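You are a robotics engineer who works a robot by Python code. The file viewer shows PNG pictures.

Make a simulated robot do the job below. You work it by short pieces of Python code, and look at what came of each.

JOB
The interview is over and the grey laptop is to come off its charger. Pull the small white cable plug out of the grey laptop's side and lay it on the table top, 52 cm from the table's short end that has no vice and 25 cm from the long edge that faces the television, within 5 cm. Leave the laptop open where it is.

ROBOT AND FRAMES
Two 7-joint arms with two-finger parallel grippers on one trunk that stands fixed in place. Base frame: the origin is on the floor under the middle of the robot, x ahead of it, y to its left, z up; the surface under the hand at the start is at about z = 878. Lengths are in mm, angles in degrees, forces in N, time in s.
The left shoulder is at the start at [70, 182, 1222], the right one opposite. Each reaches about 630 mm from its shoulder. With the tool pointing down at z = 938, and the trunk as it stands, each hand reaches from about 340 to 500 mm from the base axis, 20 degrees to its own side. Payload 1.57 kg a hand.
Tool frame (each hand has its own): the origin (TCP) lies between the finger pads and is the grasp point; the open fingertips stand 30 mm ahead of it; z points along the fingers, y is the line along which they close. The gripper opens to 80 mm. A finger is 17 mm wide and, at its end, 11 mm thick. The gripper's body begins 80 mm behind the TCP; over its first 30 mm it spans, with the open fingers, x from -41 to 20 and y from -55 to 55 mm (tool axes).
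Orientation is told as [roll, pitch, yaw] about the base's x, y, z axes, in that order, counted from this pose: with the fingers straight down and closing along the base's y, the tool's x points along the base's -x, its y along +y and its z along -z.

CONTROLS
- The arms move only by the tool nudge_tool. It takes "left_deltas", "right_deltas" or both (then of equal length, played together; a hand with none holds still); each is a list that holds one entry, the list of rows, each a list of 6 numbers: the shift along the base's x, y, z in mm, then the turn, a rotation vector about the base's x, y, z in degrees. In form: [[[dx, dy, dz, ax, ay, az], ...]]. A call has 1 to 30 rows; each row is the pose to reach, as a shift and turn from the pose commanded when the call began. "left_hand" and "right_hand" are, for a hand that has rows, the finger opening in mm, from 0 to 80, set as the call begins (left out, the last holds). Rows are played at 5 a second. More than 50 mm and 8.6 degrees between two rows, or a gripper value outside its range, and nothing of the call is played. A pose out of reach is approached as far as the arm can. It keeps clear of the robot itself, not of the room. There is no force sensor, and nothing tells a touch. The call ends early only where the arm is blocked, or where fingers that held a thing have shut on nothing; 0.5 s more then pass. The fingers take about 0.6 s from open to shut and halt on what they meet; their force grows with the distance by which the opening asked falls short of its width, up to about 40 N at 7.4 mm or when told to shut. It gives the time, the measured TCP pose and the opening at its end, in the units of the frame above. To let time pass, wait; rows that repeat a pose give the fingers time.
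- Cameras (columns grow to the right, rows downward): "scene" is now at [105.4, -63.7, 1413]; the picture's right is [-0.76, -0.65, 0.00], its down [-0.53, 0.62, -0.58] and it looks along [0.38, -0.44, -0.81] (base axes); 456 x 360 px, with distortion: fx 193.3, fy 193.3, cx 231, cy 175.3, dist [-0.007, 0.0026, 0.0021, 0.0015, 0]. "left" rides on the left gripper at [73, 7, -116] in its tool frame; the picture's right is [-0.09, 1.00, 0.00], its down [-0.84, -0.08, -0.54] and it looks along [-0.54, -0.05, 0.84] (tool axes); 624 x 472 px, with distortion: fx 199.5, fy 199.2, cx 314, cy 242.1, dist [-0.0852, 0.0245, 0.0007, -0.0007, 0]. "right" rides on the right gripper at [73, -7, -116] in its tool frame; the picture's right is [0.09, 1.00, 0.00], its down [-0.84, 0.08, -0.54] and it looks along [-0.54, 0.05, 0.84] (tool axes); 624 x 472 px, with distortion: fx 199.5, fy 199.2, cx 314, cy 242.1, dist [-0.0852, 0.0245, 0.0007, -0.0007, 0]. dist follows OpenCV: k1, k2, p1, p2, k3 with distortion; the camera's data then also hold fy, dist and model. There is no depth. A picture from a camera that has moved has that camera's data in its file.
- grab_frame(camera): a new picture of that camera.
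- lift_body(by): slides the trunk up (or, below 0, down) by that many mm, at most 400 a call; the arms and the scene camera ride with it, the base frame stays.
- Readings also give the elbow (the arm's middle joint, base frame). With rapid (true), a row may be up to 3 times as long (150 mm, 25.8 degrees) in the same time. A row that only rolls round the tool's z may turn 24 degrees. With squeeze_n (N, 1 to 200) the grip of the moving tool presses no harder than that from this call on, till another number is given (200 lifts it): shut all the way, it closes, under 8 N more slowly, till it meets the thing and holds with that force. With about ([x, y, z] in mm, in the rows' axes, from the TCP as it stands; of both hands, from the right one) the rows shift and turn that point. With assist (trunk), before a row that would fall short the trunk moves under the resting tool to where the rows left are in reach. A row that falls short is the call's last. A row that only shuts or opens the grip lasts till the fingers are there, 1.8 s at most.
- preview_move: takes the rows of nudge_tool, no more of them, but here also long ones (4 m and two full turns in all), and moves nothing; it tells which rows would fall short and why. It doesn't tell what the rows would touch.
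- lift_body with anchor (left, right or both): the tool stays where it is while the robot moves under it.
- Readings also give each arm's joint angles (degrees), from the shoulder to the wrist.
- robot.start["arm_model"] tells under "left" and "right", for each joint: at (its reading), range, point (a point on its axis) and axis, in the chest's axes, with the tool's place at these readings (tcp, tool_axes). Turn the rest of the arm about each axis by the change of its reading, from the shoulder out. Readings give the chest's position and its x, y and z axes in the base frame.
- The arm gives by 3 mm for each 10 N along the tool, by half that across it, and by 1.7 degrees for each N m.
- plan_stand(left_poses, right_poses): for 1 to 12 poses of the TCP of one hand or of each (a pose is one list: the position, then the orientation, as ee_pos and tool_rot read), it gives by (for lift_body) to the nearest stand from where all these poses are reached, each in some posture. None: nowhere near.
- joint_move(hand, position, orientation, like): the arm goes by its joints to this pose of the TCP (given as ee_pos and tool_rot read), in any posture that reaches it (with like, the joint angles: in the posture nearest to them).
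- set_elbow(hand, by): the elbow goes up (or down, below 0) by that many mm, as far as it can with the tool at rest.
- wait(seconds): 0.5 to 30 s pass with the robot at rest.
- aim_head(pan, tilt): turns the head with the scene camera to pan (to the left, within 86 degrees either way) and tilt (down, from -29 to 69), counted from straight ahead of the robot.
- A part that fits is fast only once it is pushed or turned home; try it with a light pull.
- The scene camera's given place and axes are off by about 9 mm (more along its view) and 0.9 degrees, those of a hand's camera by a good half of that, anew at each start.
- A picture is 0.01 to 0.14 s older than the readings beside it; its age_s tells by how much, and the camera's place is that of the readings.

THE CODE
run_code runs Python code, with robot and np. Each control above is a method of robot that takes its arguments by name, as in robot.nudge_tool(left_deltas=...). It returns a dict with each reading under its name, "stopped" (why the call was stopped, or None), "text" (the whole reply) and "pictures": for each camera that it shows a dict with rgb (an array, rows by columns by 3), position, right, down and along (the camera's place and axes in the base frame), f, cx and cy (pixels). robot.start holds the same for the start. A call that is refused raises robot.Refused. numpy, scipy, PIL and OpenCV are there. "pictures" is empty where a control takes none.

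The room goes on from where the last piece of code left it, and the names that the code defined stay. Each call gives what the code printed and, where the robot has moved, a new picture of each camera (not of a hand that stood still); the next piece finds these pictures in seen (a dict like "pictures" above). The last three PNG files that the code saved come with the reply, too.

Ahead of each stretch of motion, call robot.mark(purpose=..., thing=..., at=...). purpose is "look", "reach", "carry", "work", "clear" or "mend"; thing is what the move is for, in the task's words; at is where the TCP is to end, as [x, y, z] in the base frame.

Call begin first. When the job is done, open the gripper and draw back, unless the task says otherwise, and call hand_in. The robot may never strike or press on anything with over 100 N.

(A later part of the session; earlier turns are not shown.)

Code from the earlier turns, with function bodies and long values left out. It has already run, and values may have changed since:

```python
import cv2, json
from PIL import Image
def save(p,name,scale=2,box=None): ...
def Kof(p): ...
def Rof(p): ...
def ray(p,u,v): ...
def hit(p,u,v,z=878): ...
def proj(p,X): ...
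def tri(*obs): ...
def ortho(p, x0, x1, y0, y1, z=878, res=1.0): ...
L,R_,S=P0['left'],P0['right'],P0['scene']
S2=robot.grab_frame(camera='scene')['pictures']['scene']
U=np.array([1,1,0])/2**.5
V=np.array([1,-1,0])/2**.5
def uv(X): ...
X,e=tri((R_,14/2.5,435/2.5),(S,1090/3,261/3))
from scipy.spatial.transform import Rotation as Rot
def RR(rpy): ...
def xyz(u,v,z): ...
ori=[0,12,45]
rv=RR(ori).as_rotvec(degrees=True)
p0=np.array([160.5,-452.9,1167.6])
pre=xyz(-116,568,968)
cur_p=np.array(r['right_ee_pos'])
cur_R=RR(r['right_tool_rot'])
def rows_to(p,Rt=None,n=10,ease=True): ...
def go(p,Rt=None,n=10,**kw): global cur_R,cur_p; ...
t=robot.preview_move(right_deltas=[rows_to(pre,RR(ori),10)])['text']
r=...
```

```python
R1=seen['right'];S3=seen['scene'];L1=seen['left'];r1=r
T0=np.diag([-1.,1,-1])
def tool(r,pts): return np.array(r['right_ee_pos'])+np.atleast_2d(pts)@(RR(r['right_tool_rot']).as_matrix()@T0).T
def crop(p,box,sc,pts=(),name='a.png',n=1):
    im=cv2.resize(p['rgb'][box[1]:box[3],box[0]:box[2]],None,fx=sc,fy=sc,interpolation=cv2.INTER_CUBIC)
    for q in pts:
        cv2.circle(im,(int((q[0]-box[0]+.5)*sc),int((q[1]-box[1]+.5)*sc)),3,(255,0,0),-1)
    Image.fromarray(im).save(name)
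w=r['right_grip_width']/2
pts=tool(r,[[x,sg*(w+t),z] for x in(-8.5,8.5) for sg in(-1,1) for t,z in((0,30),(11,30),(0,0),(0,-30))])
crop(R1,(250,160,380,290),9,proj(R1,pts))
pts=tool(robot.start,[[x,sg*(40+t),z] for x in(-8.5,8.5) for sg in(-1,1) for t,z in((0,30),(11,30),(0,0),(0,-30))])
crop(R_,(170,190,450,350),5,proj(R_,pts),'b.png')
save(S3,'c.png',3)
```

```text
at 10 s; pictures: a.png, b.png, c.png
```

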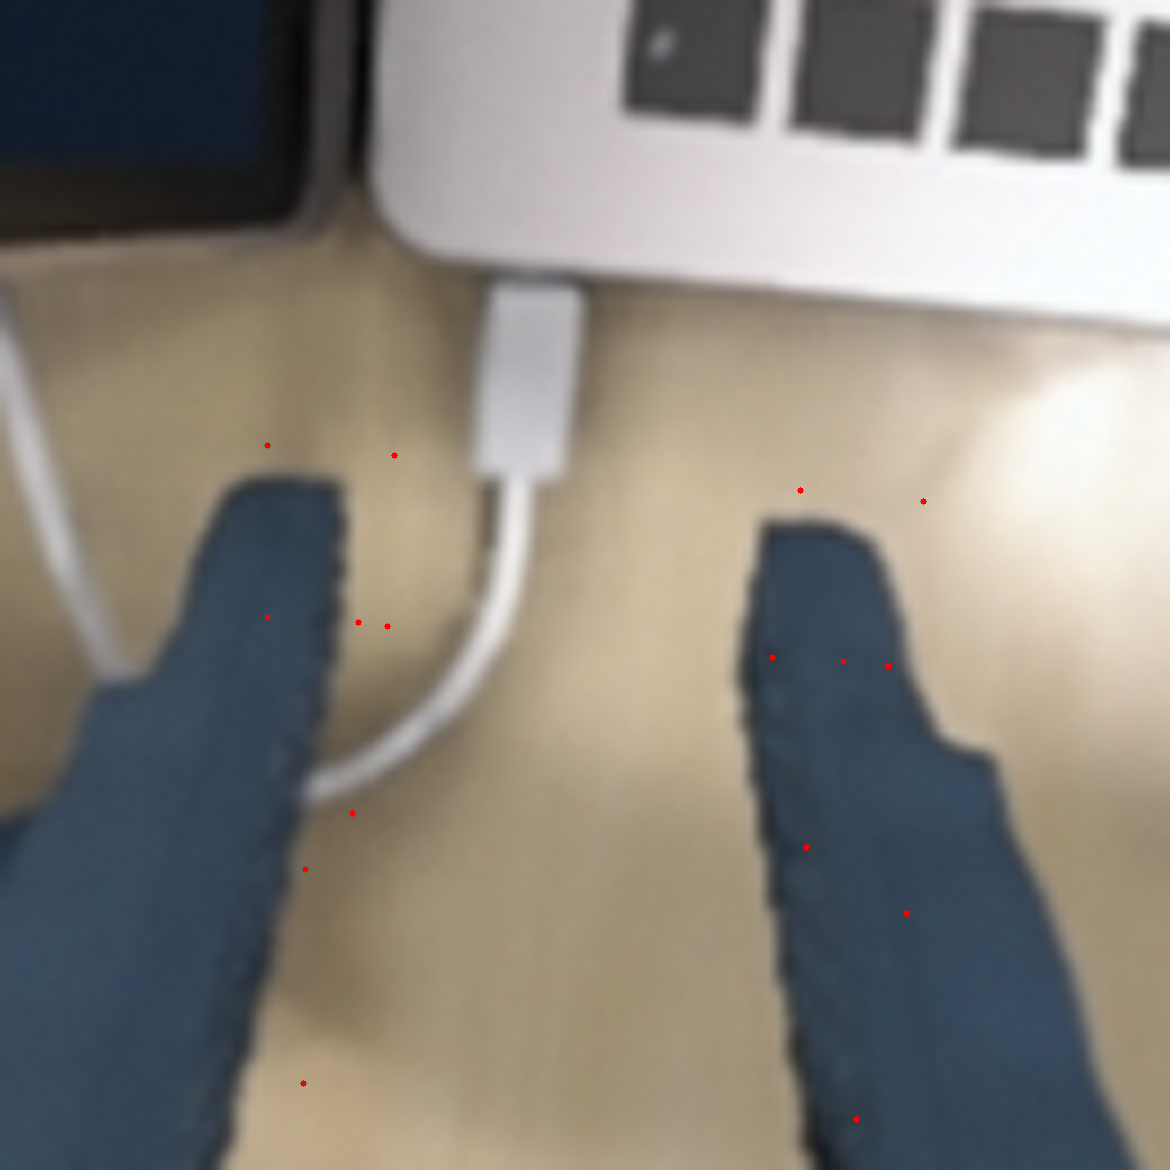

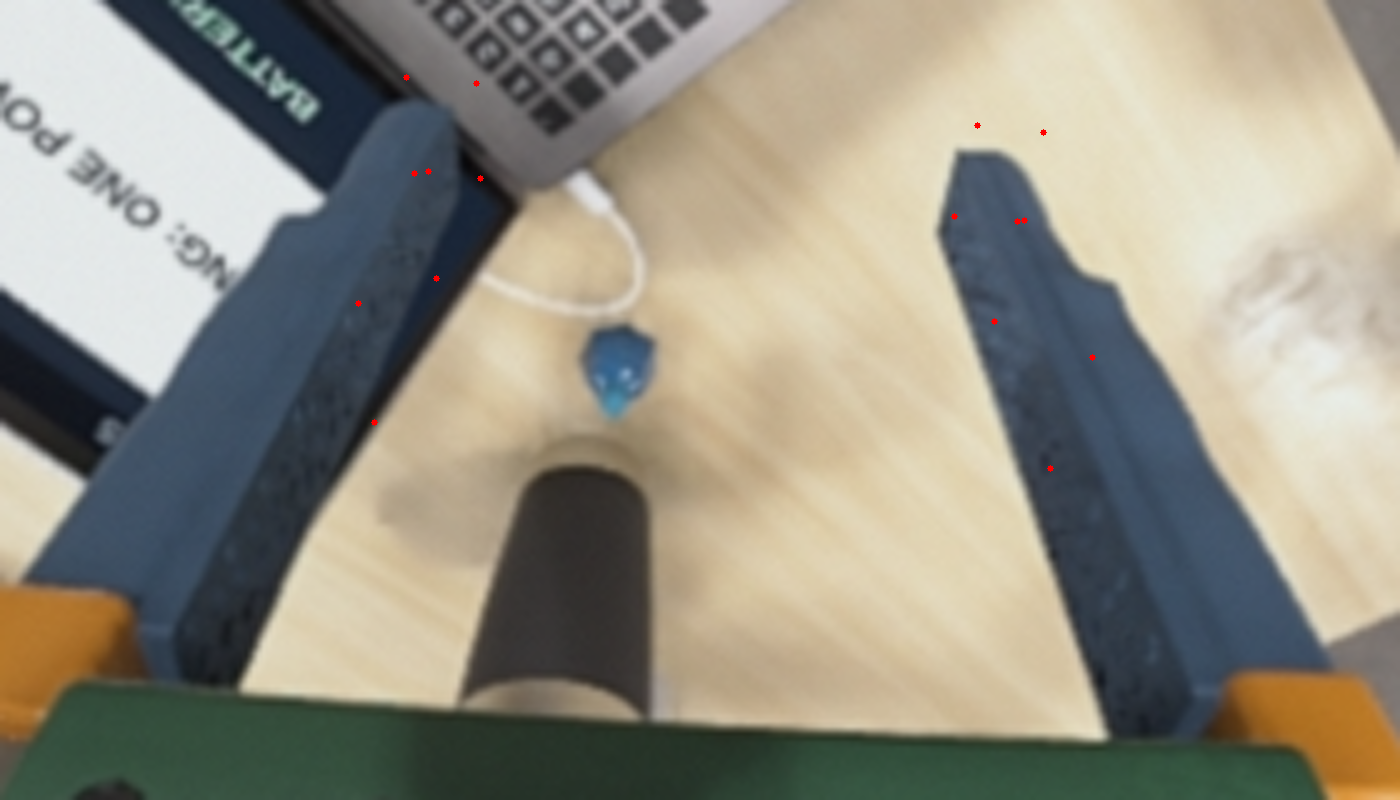

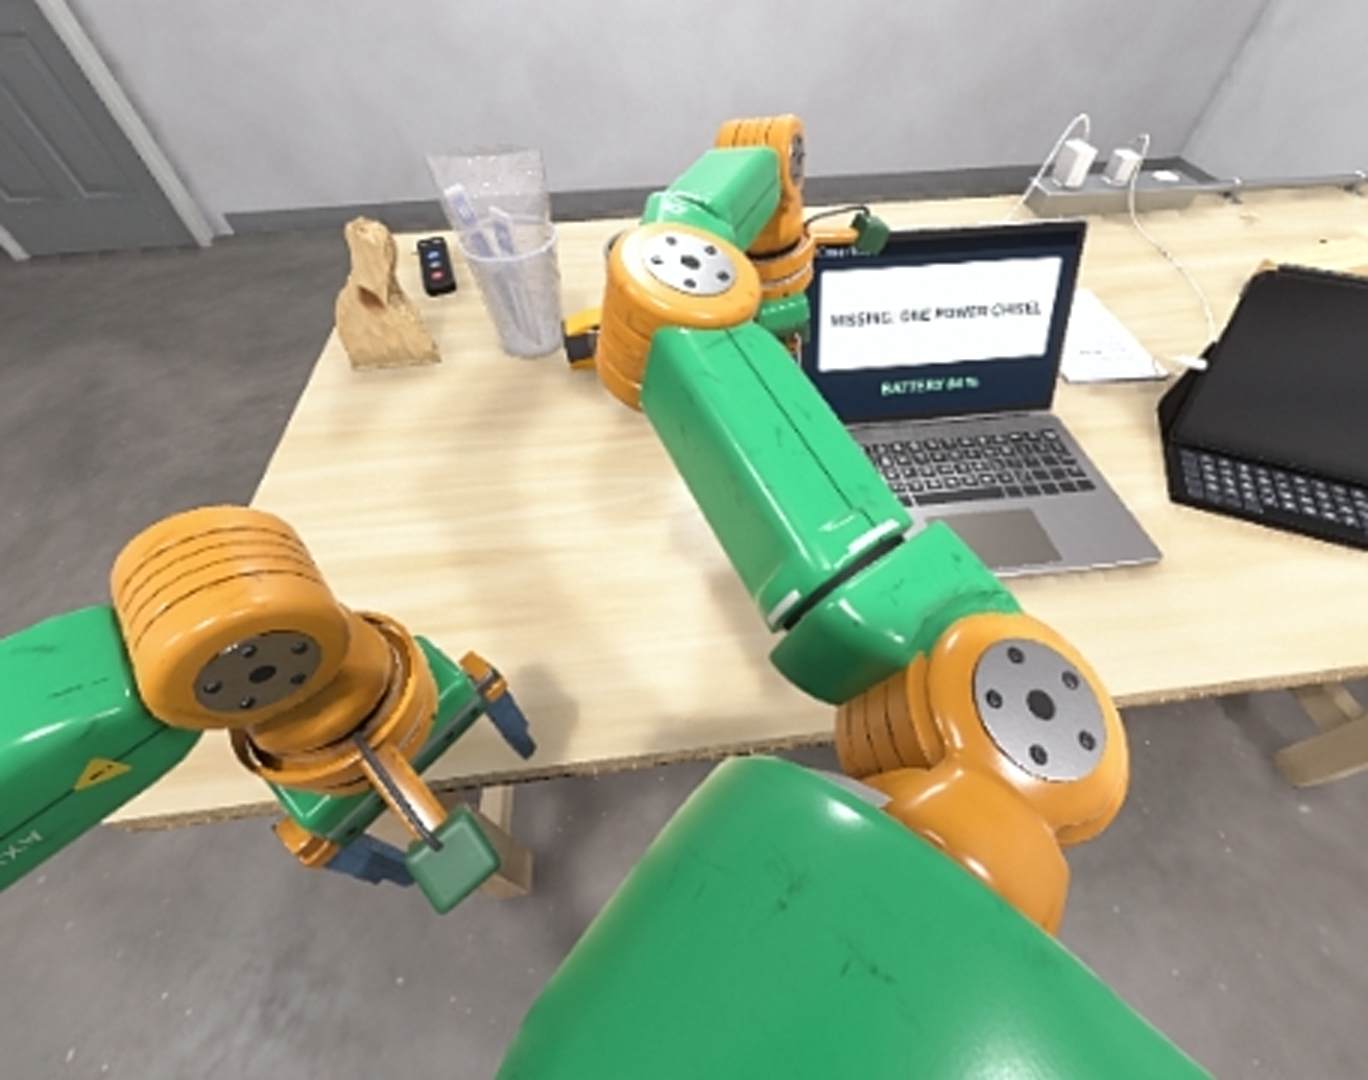

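```python
def ortho_uv(p,u0,u1,v0,v1,z,res=0.5):
    us=np.arange(u1,u0,-res);vs=np.arange(v1,v0,-res)
    VV,UU=np.meshgrid(vs,us,indexing='ij')
    pts=UU.reshape(-1,1)*U+VV.reshape(-1,1)*V+[0,0,z]
    q=proj(p,pts).reshape(*UU.shape,2).astype('f4')
    return cv2.remap(p['rgb'],q[...,0],q[...,1],cv2.INTER_CUBIC),q
box=(-460,-60,370,650)
A,qa=ortho_uv(R_,*box,894);B,qb=ortho_uv(R1,*box,894);C,qc=ortho_uv(L,*box,894);D,qd=ortho_uv(S3,*box,894)
Image.fromarray(np.vstack([np.hstack([A,B]),np.hstack([C,D])])).save('a.png')
```

```text
at 10 s; pictures: a.png
```

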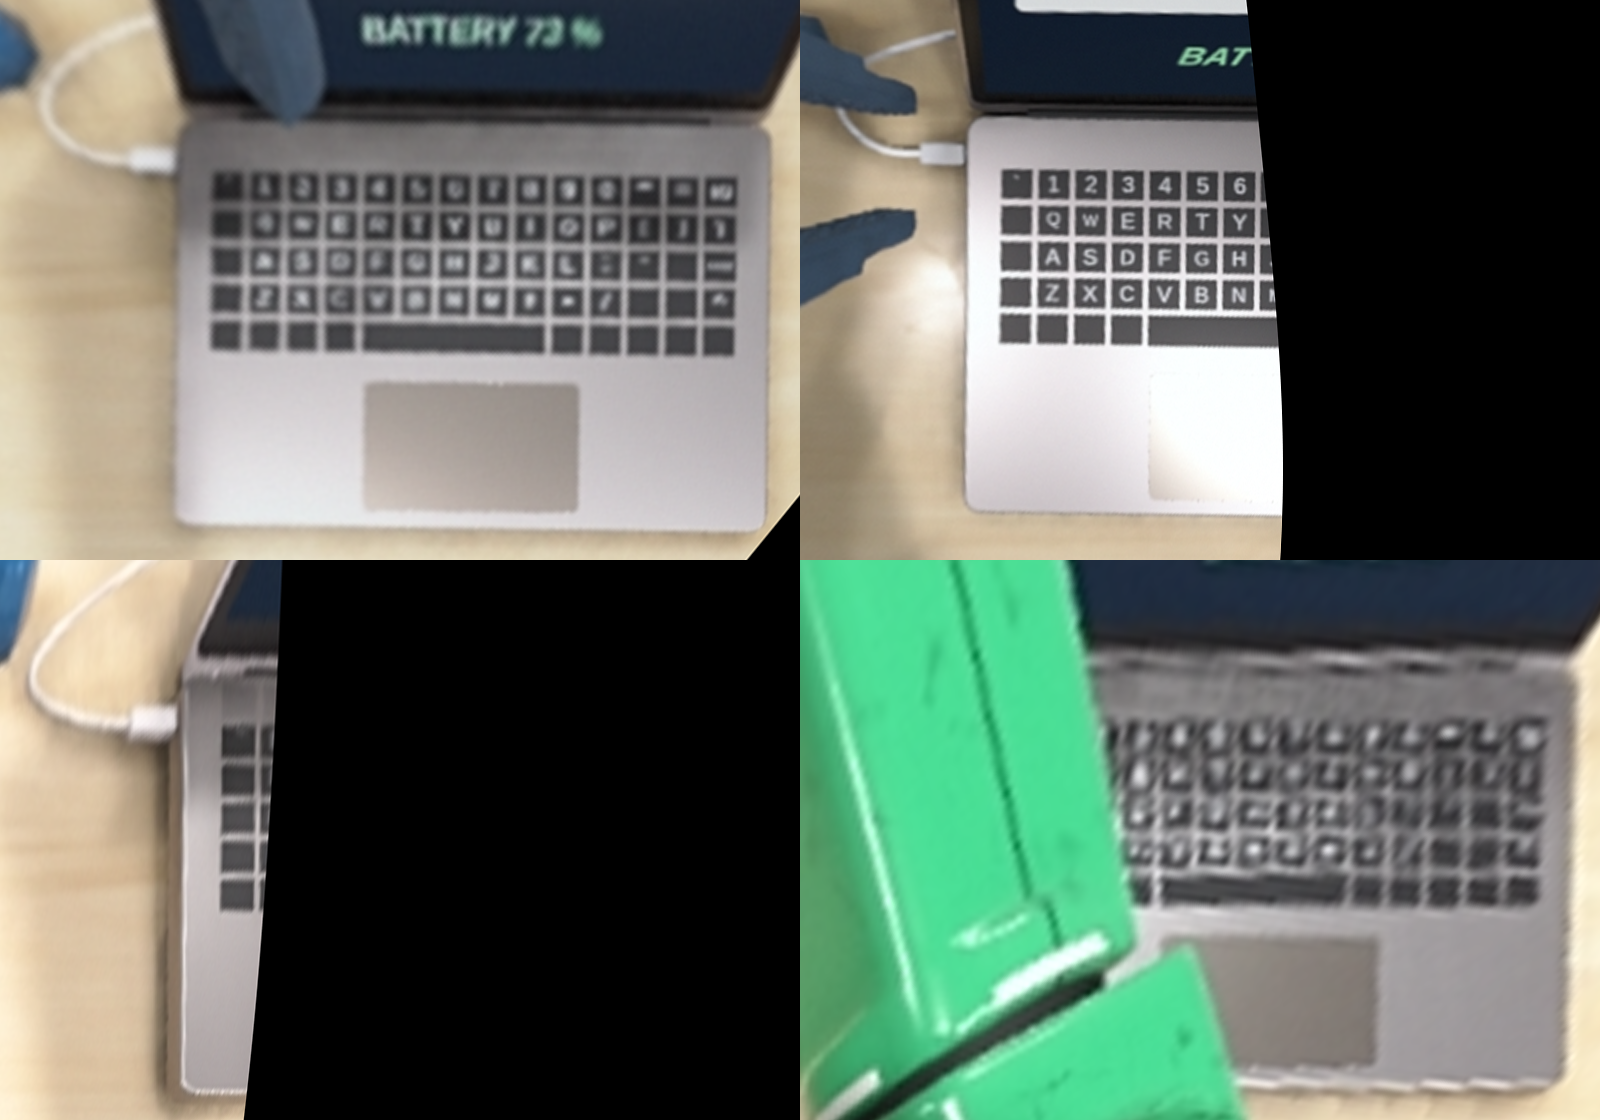

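```python
from scipy.optimize import least_squares
from scipy.ndimage import map_coordinates
def Q(q,x,y): return np.array([map_coordinates(q[...,i],[[y],[x]],order=1)[0] for i in(0,1)])
def gray(a,s=1.5): return cv2.GaussianBlur(cv2.cvtColor(a,cv2.COLOR_RGB2GRAY).astype('f4'),(0,0),s)
def match(Ia,Ib,x,y,dx,dy,hw=28,hh=28,s=8):
    t=Ia[y-hh:y+hh+1,x-hw:x+hw+1];w=Ib[y+dy-hh-s:y+dy+hh+s+1,x+dx-hw-s:x+dx+hw+s+1]
    m=cv2.matchTemplate(w,t,cv2.TM_CCOEFF_NORMED);j,i=np.unravel_index(m.argmax(),m.shape)
    if not(0<i<2*s and 0<j<2*s): return None
    ox=.5*(m[j,i-1]-m[j,i+1])/(m[j,i-1]-2*m[j,i]+m[j,i+1]);oy=.5*(m[j-1,i]-m[j+1,i])/(m[j-1,i]-2*m[j,i]+m[j+1,i])
    return x+dx+i-s+ox,y+dy+j-s+oy,m.max()
gA,gB,gC,gD=gray(A),gray(B,2.2),gray(C),gray(D)
feats=[]
for x in (228,300,378,440):
    for y in (185,260,335):
        o=[('r',R_,Q(qa,x,y))]
        m=match(gA,gB,x,y,-13,-5)
        if m: o.append(('r',R1,Q(qb,*m[:2])))
        if x==228:
            m2=match(gA,gC,x,y,9,-4,hw=22)
            if m2:o.append(('l',L,Q(qc,*m2[:2])))
        if x==440:
            m2=match(gA,gD,x,y,3,-8)
            if m2:o.append(('s',S3,Q(qd,*m2[:2])))
        feats.append(('kb',o))
for x,y in((570,335),(715,335),(715,190),(560,400)):
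    m2=match(gA,gD,x,y,5,-10)
    if m2: feats.append(('kb',[('r',R_,Q(qa,x,y)),('s',S3,Q(qd,*m2[:2]))]))
def px(u,v,s,ox=0,oy=0): return np.array([(u+.5)/s-.5+ox,(v+.5)/s-.5+oy])
feats.append(('plugend',[('r',R_,Q(qa,131,160)),('r',R1,Q(qb,121,153.5)),('l',L,Q(qc,131,161))]))
feats.append(('tab',[('l',L,px(892,705,2.5)),('r',R_,px(1136,738,2.5)),('l',L1,np.array([367,324.5]))]))
feats.append(('tab',[('s',S,px(232,762,3)),('r',R_,px(1210,742,2.5)),('s',S2,px(194,848,3)),('s',S3,px(103,823,3))]))
tips=[(r1,R1,-1,px(345,482,9,250,160)),(r1,R1,1,px(762,520,9,250,160)),(robot.start,R_,1,px(957,150,5,170,190)),(robot.start,R_,-1,px(452,103,5,170,190))]
def adj(p,e):
    R=Rof(p);R2=R@Rot.from_rotvec(e[3:],degrees=True).as_matrix()
    q=dict(p);q['position']=p['position']+R@e[:3];q['right'],q['down'],q['along']=R2.T;return q
def fit(feats,tips):
    X0=np.array([tri(*[(p,*q) for _,p,q in o])[0] for _,o in feats])
    def res(x):
        E=dict(r=x[:6],l=x[6:12],s=x[12:18]);zk,zt,tx=x[18:21];X=x[21:].reshape(-1,3)
        out=[E['r']/[3,3,3,.35,.35,.35],E['l']/[3,3,3,.35,.35,.35],E['s']/[5,5,7,.55,.55,.55],[(zt-878)/4,(tx-7.5)/1.5]]
        for (k,o),Xi in zip(feats,X):
            for c,p,q in o: out.append((proj(adj(p,E[c]),Xi)[0]-q)/0.5)
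            if k=='kb':out.append([(Xi[2]-zk)/.3])
            if k=='tab':out.append([(Xi[2]-zt)/.3])
        for rr,p,sg,q in tips: out.append((proj(adj(p,E['r']),tool(rr,[tx,sg*rr['right_grip_width']/2,29.5]))[0]-q)/0.7)
        return np.concatenate(out)
    s=least_squares(res,np.r_[np.zeros(18),894,878,7.5,X0.ravel()])
    sd=np.sqrt(np.diag(np.linalg.inv(s.jac.T@s.jac)))
    print(s.x[:21].round(2),sd[:21].round(2),np.sqrt(np.mean(s.fun**2)),s.fun[-8:].round(1))
    for (k,o),Xi in zip(feats,s.x[21:].reshape(-1,3)):
        if k!='kb':print(k,uv(Xi))
    return dict(r=s.x[:6],l=s.x[6:12],s=s.x[12:18]),s.x[18],s.x[19]
E,zk,zt=fit(feats,tips)
Ra=adj(R1,E['r']);La=adj(L,E['l'])
for z in (zk-2,zk-5):
    print([uv(hit(Ra,*px(u,v,9,250,160),z)) for u,v in((490,283),(584,288),(472,472),(565,480))])
print('edge',[uv(hit(Ra,*px(u,v,9,250,160),zk)) for u,v in((540,266),(1160,323))])
```

```text
[ 2.9000e+00 -2.2100e+00  2.4000e-01 -1.0000e-02  2.7000e-01 -2.2000e-01
  1.3000e-01 -1.1300e+00  7.1400e+00 -2.0000e-02  4.9000e-01  2.4000e-01
  2.0000e-01 -1.6000e-01 -8.7500e+00 -9.0000e-01 -4.2000e-01  1.8000e-01
  8.8696e+02  8.7672e+02  7.7700e+00] [0.6  1.1  1.28 0.16 0.15 0.21 2.26 2.03 1.8  0.28 0.21 0.2  3.58 3.18
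 2.69 0.31 0.29 0.23 1.14 2.35 1.05] 0.45363535962644536 [ 1.   1.1 -0.5  0.8 -0.7 -1.4  0.1 -0.7]
plugend [-120.6  569.6  883.8]
tab [367.  338.7 876.7]
tab [439.4 265.4 876.7]
[array([-142.7,  574.8,  885. ]), array([-143.1,  564. ,  885. ]), array([-120.5,  575.3,  885. ]), array([-120.5,  564.2,  885. ])]
[array([-142.3,  574.8,  882. ]), array([-142.7,  563.9,  882. ]), array([-119.9,  575.3,  882. ]), array([-119.8,  564.1,  882. ])]
edge [array([-145.3,  569.3,  887. ]), array([-145.7,  497.2,  887. ])]
at 10 s; pictures: none, as the robot has not moved
```

```python
ori=[0,8,45]
def tcp_for_tip(u,v,z,t=8): return xyz(u+30*np.sin(np.radians(t)),v,z+30*np.cos(np.radians(t)))
def sync(r):
    global cur_p,cur_R
    cur_p=np.array(r['right_ee_pos']);cur_R=RR(r['right_tool_rot'])
sync(r1)
robot.mark(purpose="reach",thing="small white cable plug",at=[round(float(x)) for x in tcp_for_tip(-131,569.6,879)])
r2=go(tcp_for_tip(-130,569.6,892),RR(ori),6,right_hand=28)
```

```text
None 11.5 [314.6, -491.7, 921.3] [-125.2  570.1  921.3] [0.1, 8.5, 45.1] 27.8 [98.6, 19.6, 100.1, 58.9, 68.9, 78.7, 59.1] [266.2, -275.3, 1150.1]
at 12 s; pictures: scene, right
```

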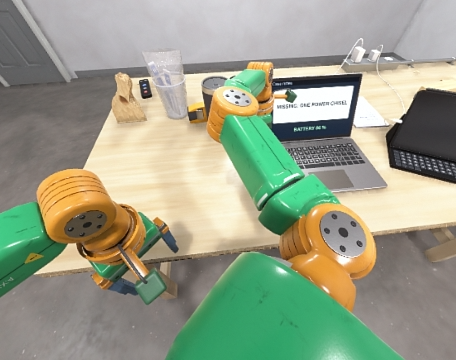

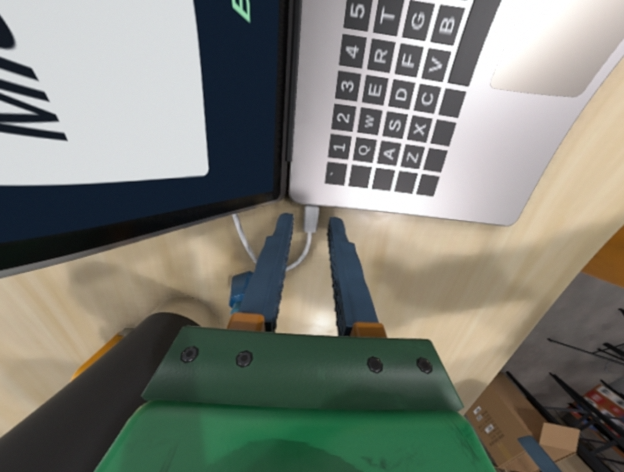

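```python
R2=seen['right'];w=r2['right_grip_width']/2
Ra=adj(R2,E['r'])
pts=np.vstack([tool(r2,[[x,sg*w,29.5] for x in(-7.8,7.8) for sg in(-1,1)]),[xyz(u,v,885) for u in(-142.9,-120.5) for v in(564.1,575)]])
crop(R2,(250,160,380,290),9,proj(Ra,pts))
F,qf=ortho_uv(Ra,*box,zk);B2,qb2=ortho_uv(adj(R1,E['r']),*box,zk);A2,qa2=ortho_uv(adj(R_,E['r']),*box,zk);C2,qc2=ortho_uv(La,*box,zk)
Image.fromarray(np.vstack([np.hstack([A2,B2]),np.hstack([C2,F])])).save('b.png')
```

```text
at 12 s; pictures: a.png, b.png
```

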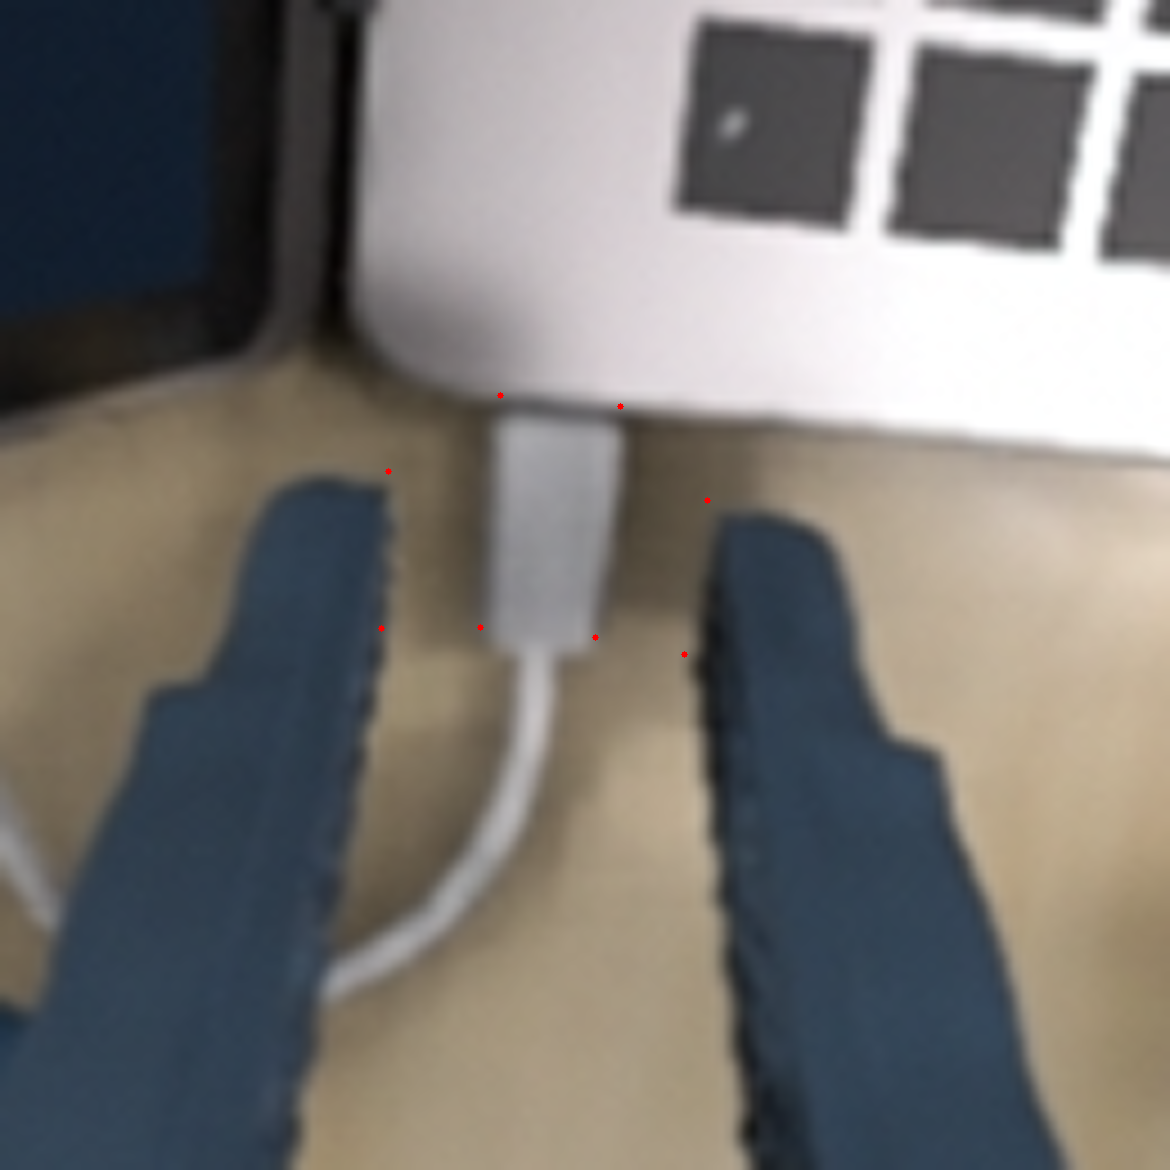

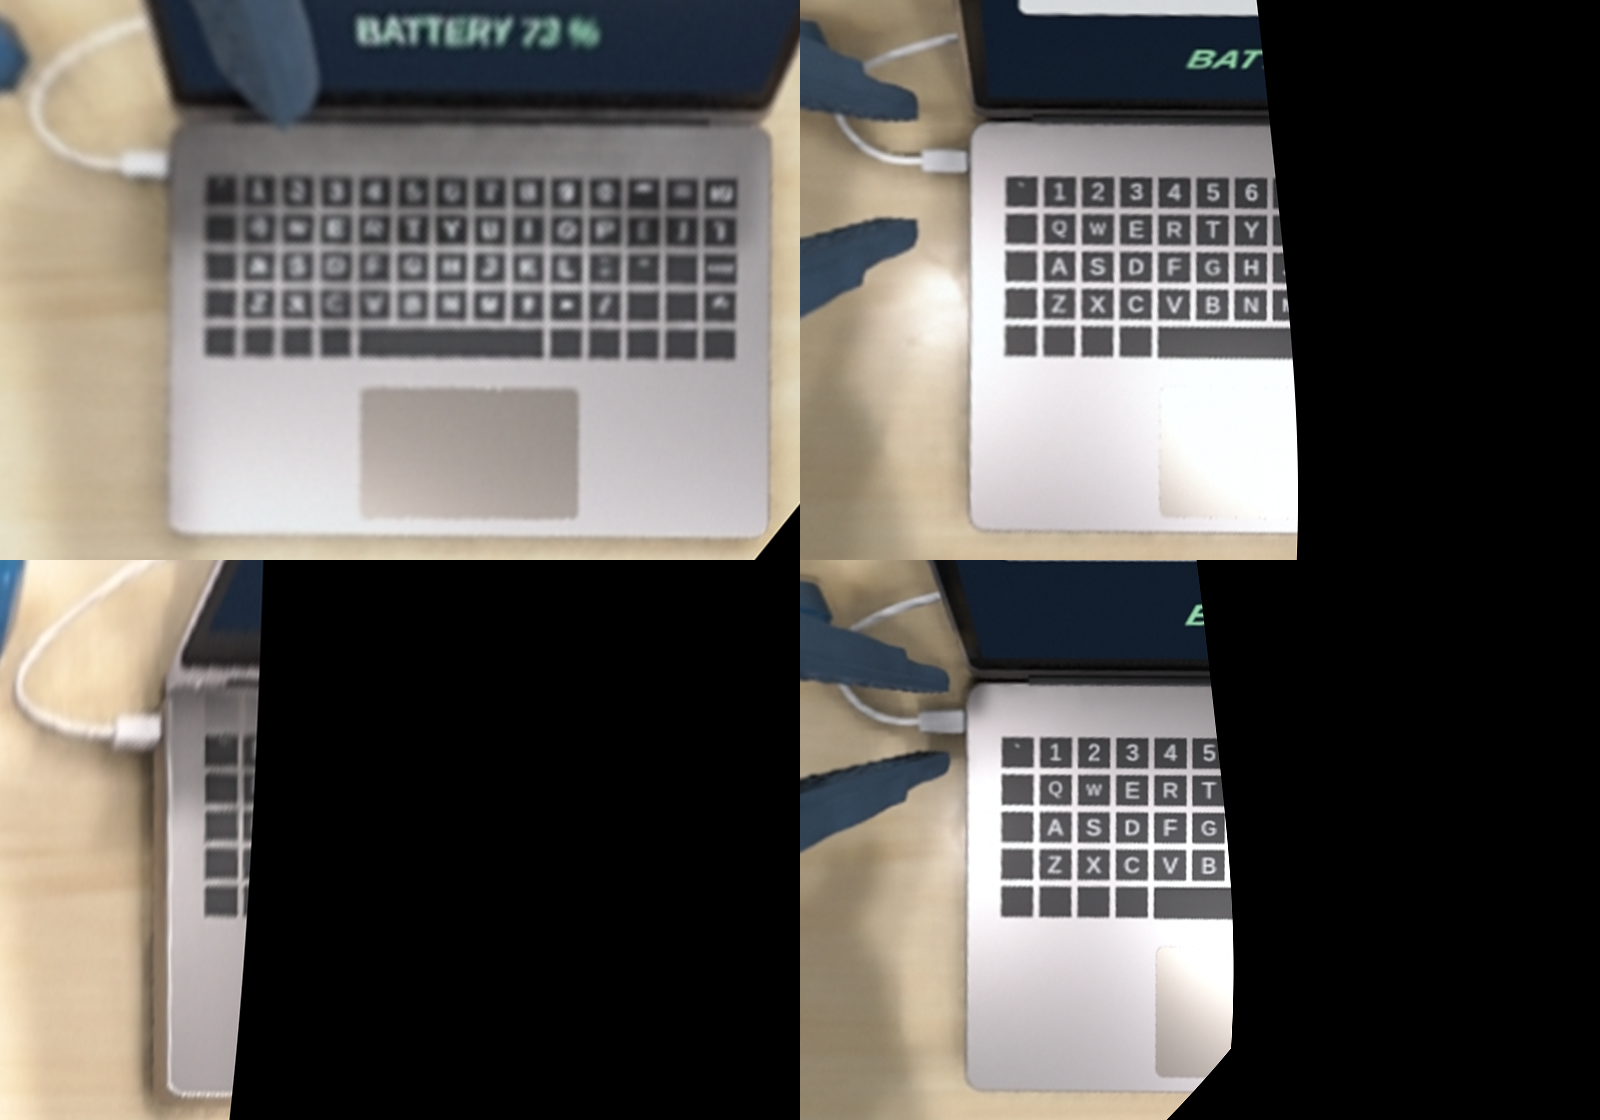

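```python
sync(r2)
r3=go(cur_p+xyz(-0.8,-0.3,-12.5),None,4)
r4=go(cur_p,None,1,right_hand=0,squeeze_n=30)
R3=robot.grab_frame(camera='right')['pictures']['right']
crop(R3,(250,160,380,290),9)
```

```text
None 12.6 [313.4, -491.6, 908.6] [-126.   569.2  908.6] [0.0, 8.5, 45.1] 27.9 [97.0, 19.8, 101.4, 59.2, 69.9, 77.0, 58.8] [265.8, -279.0, 1143.1]
None 13.7 [313.3, -492.0, 908.2] [-126.4  569.4  908.2] [0.1, 8.4, 45.0] 11.2 [96.9, 20.1, 101.4, 58.6, 69.9, 77.3, 59.1] [268.1, -279.2, 1142.5]
at 14 s; pictures: scene, right, a.png
```

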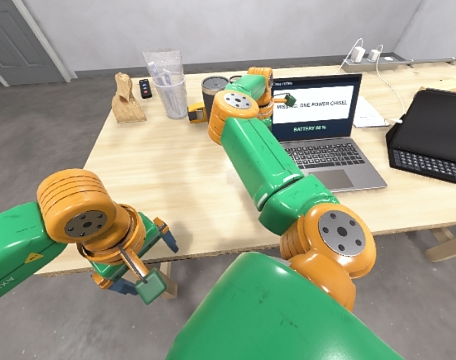

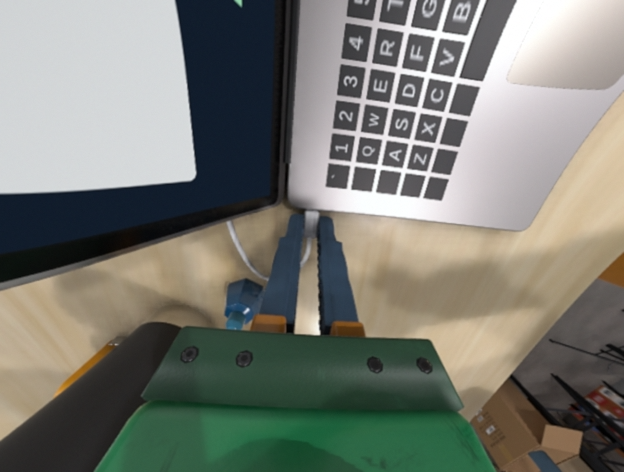

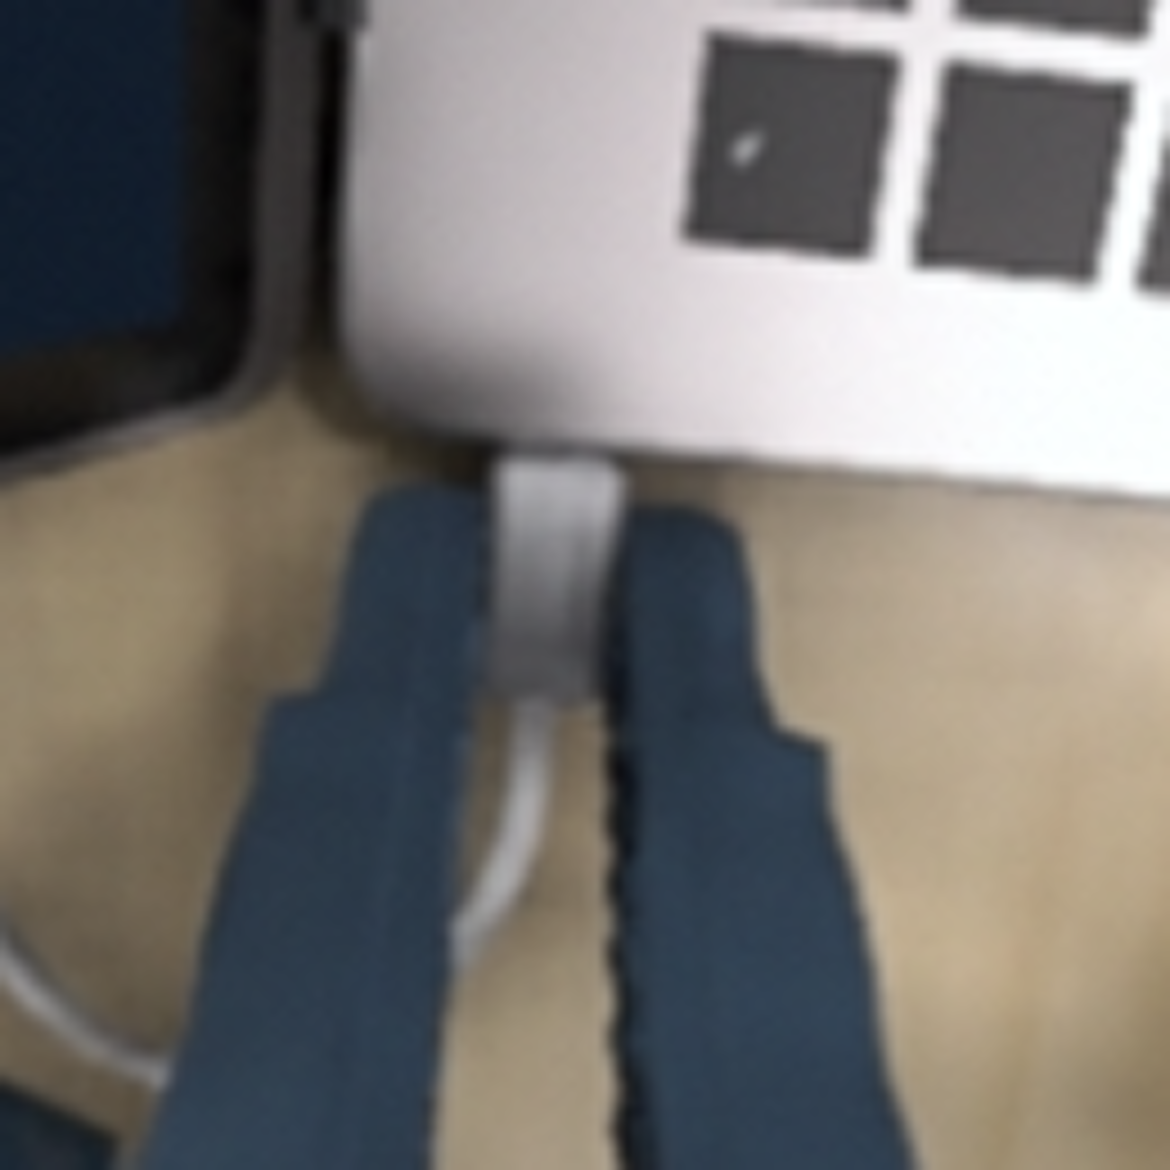

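```python
tgt=cur_p+xyz(16,0,0.3)
robot.mark(purpose="work",thing="small white cable plug",at=[round(float(x)) for x in tgt])
r5=go(tgt,None,6)
R4=robot.grab_frame(camera='right')['pictures']['right']
crop(R4,(210,160,380,330),7)
G,_=ortho_uv(adj(R4,E['r']),*box,zk);H,_=ortho_uv(adj(R3,E['r']),*box,zk)
Image.fromarray(np.vstack([H,G])).save('b.png')
```

```text
None 15.5 [325.6, -479.4, 909.5] [-108.8  569.2  909.5] [0.3, 8.2, 45.1] 11.1 [96.8, 17.9, 101.6, 58.7, 70.0, 77.9, 61.3] [270.3, -269.9, 1143.3]
at 15 s; pictures: scene, right, a.png, b.png
```

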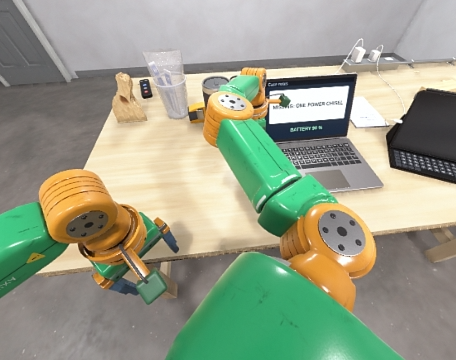

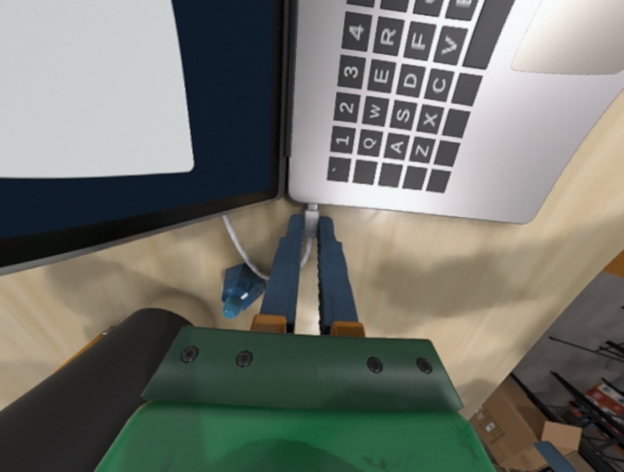

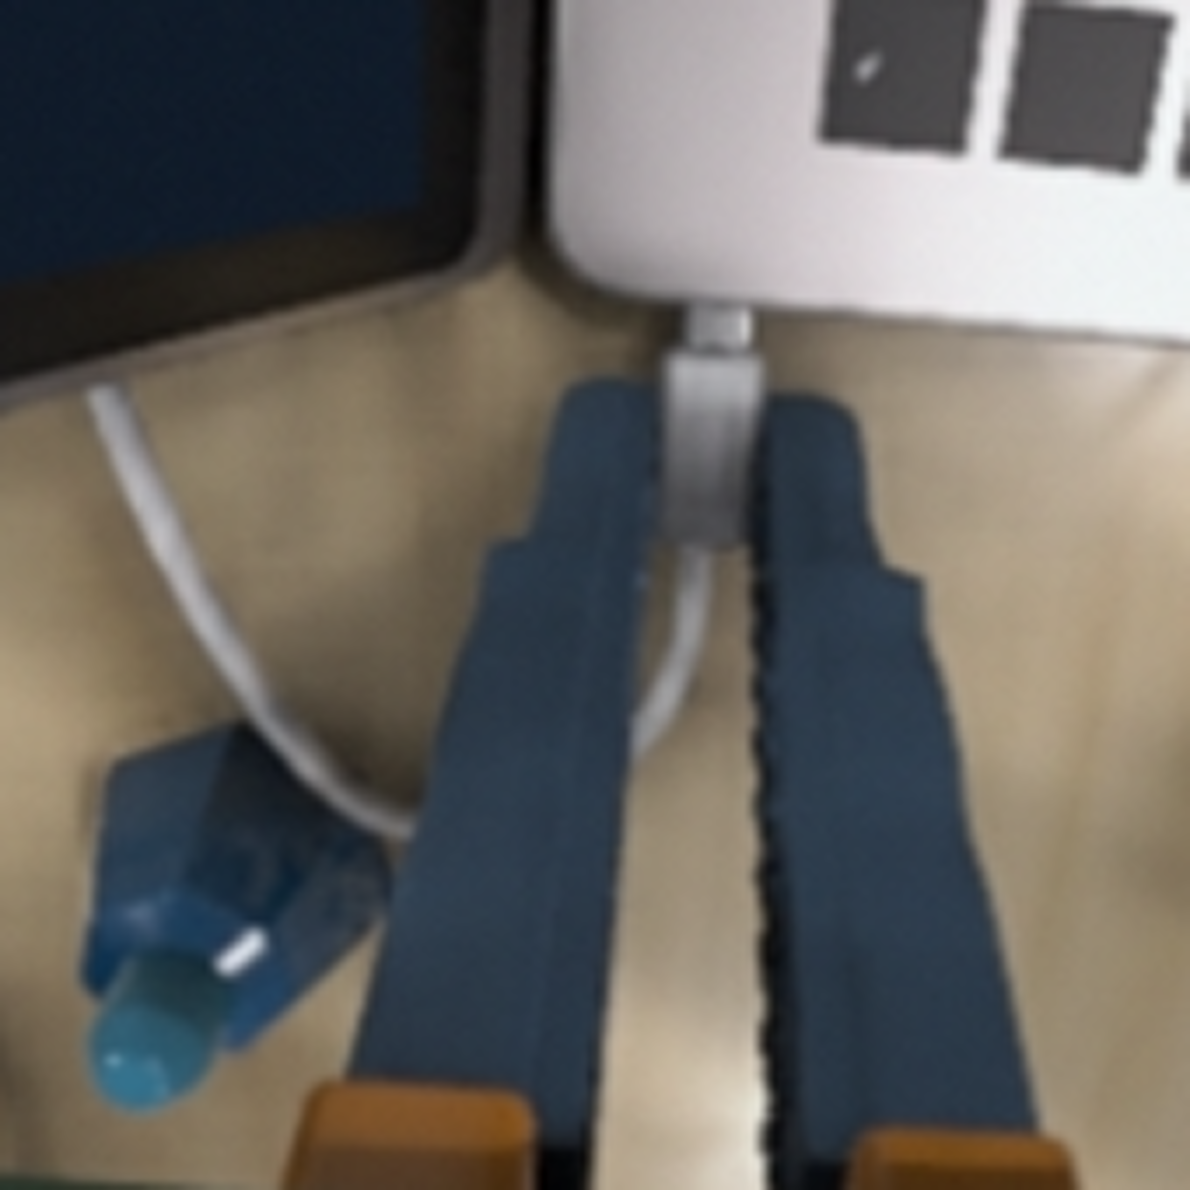

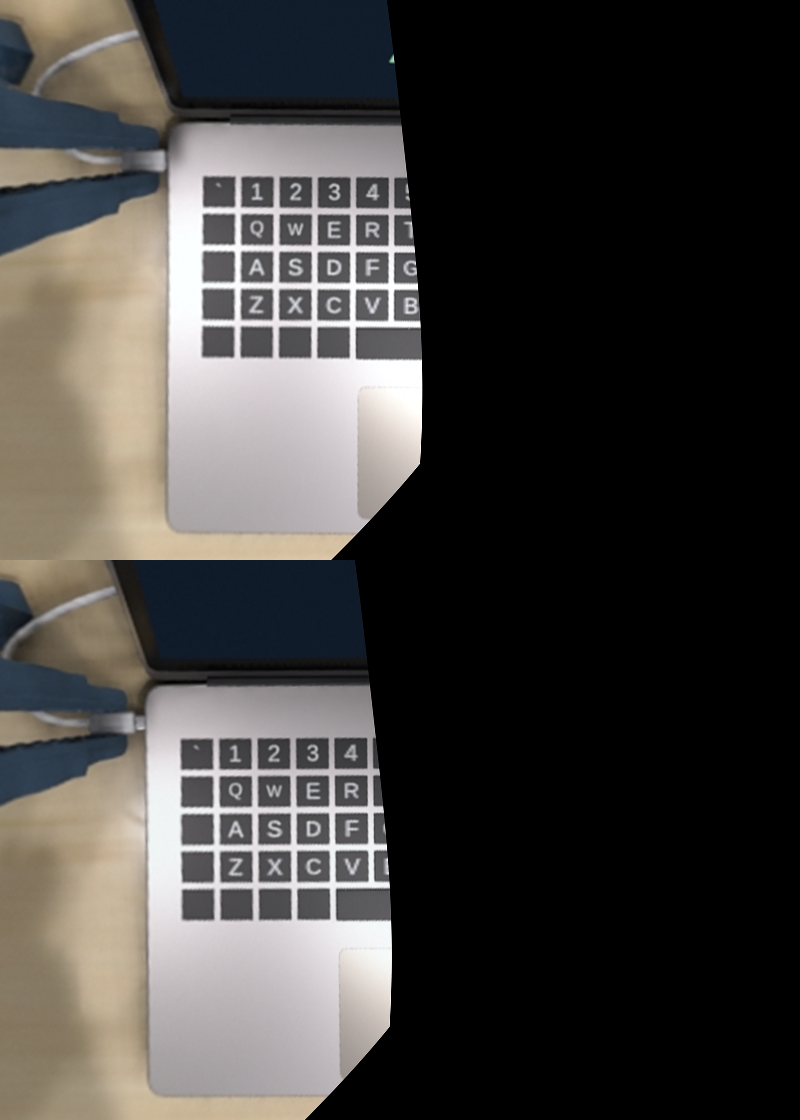

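```python
tgt=cur_p+xyz(6,0,-0.3)
robot.mark(purpose="work",thing="small white cable plug",at=[round(float(x)) for x in tgt])
r6=go(tgt,None,2)
R5=robot.grab_frame(camera='right')['pictures']['right']
crop(R5,(210,160,380,330),7)
bx=(-260,20,470,700)
Image.fromarray(np.hstack([ortho_uv(adj(p,E['r']),*bx,zk)[0] for p in (R3,R4,R5)])).save('b.png')
```

```text
None 16.2 [326.9, -475.5, 907.7] [-105.1  567.4  907.7] [0.1, 8.3, 45.1] 11.1 [96.6, 16.8, 101.6, 58.9, 70.0, 77.8, 62.1] [269.6, -266.9, 1144.0]
at 16 s; pictures: scene, right, a.png, b.png
```

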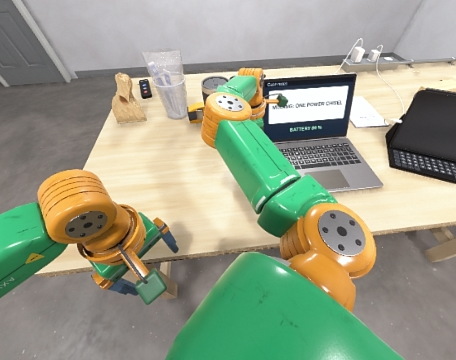

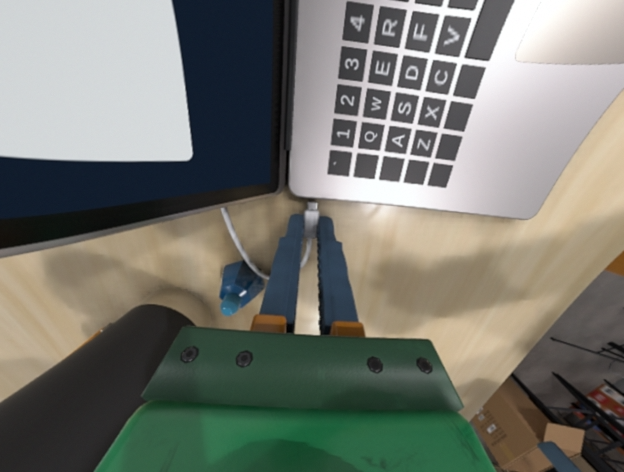

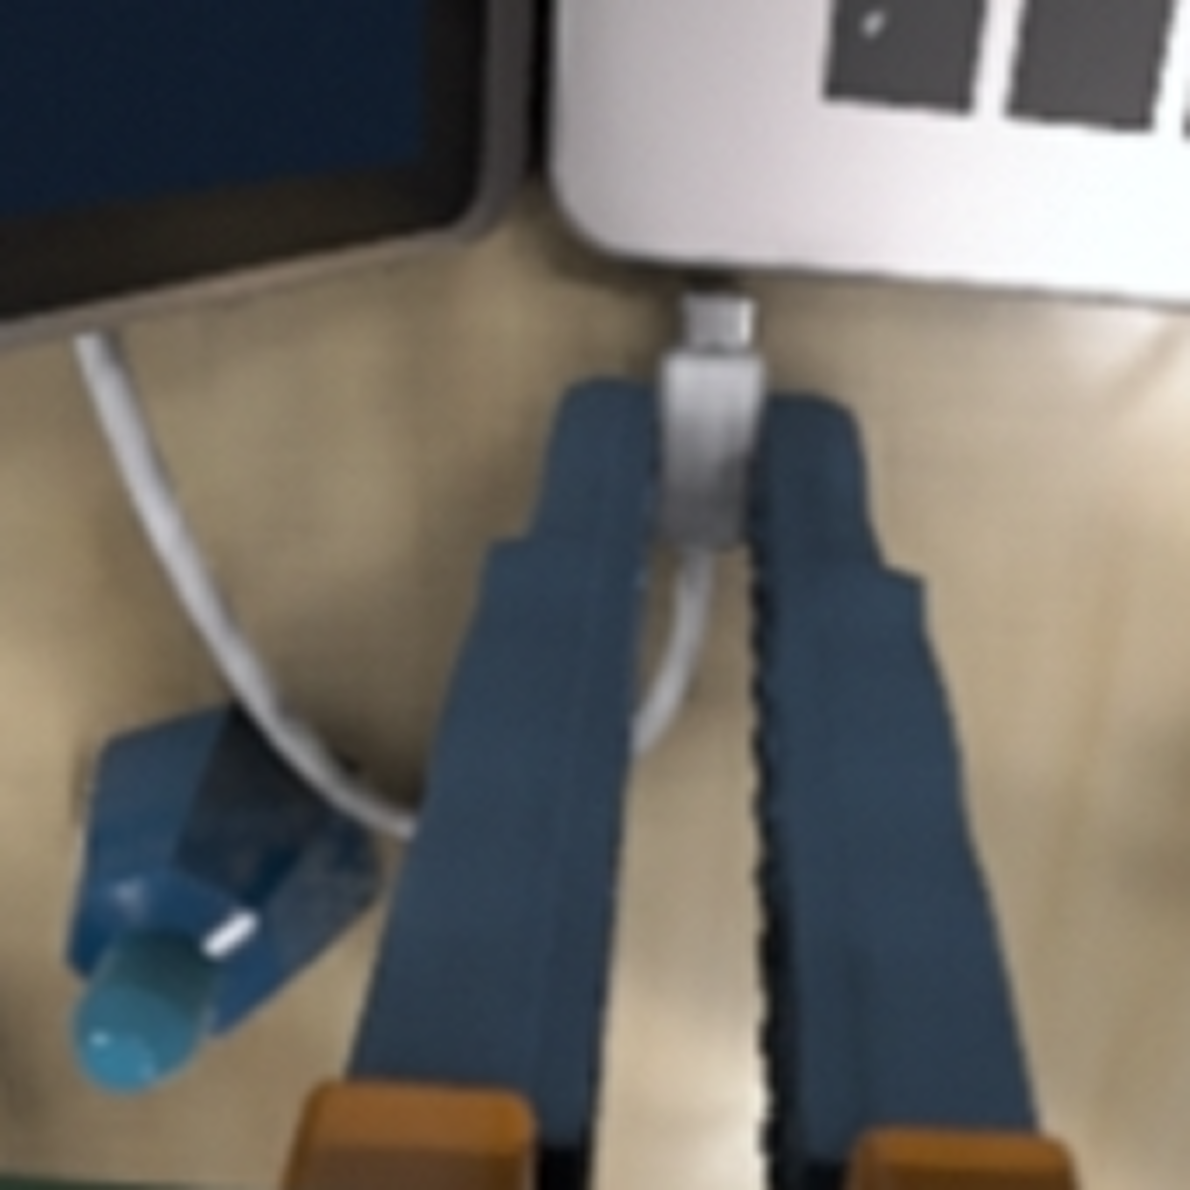

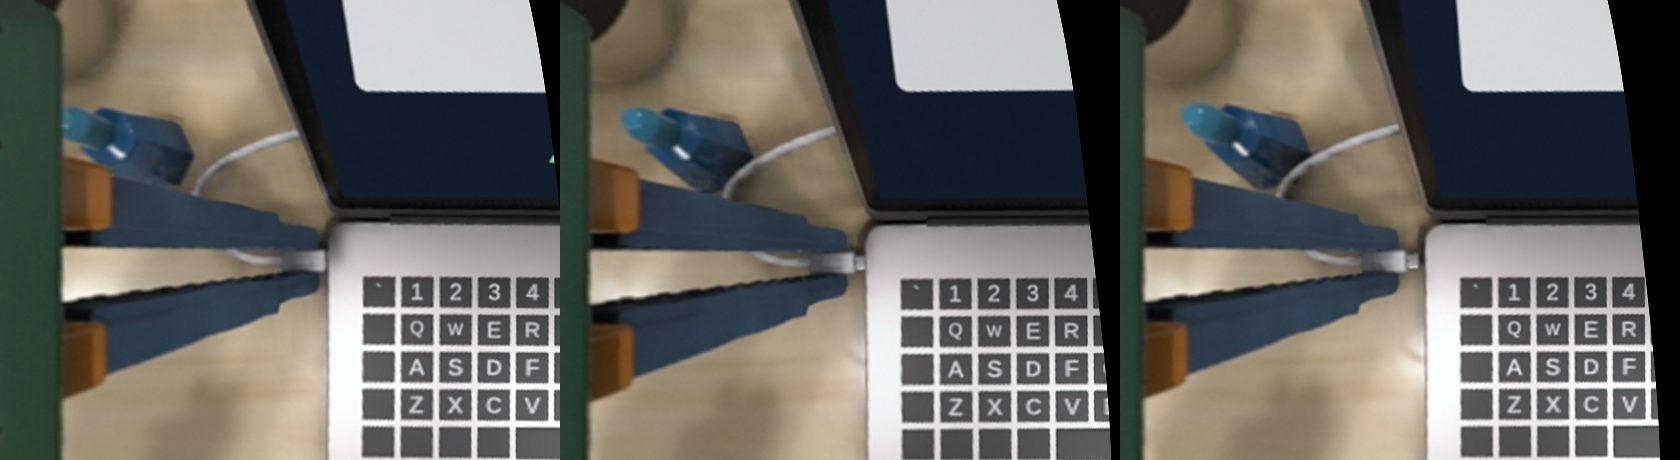

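```python
bx=(-300,520,200,800)
ims=[]
for p,c in((S,'s'),(S3,'s'),(L,'l'),(R_,'r')):
    im=np.ascontiguousarray(ortho_uv(adj(p,E[c]),*bx,877,1.0)[0])
    cv2.line(im,(520-437,0),(520-437,600),(255,0,0),1);cv2.line(im,(0,800-270),(820,800-270),(255,0,0),1)
    cv2.circle(im,(520+83,800-520),50,(255,0,0),1);ims.append(im)
Image.fromarray(np.vstack([np.hstack(ims[:2]),np.hstack(ims[2:])])).save('a.png')
```

```text
at 16 s; pictures: a.png
```

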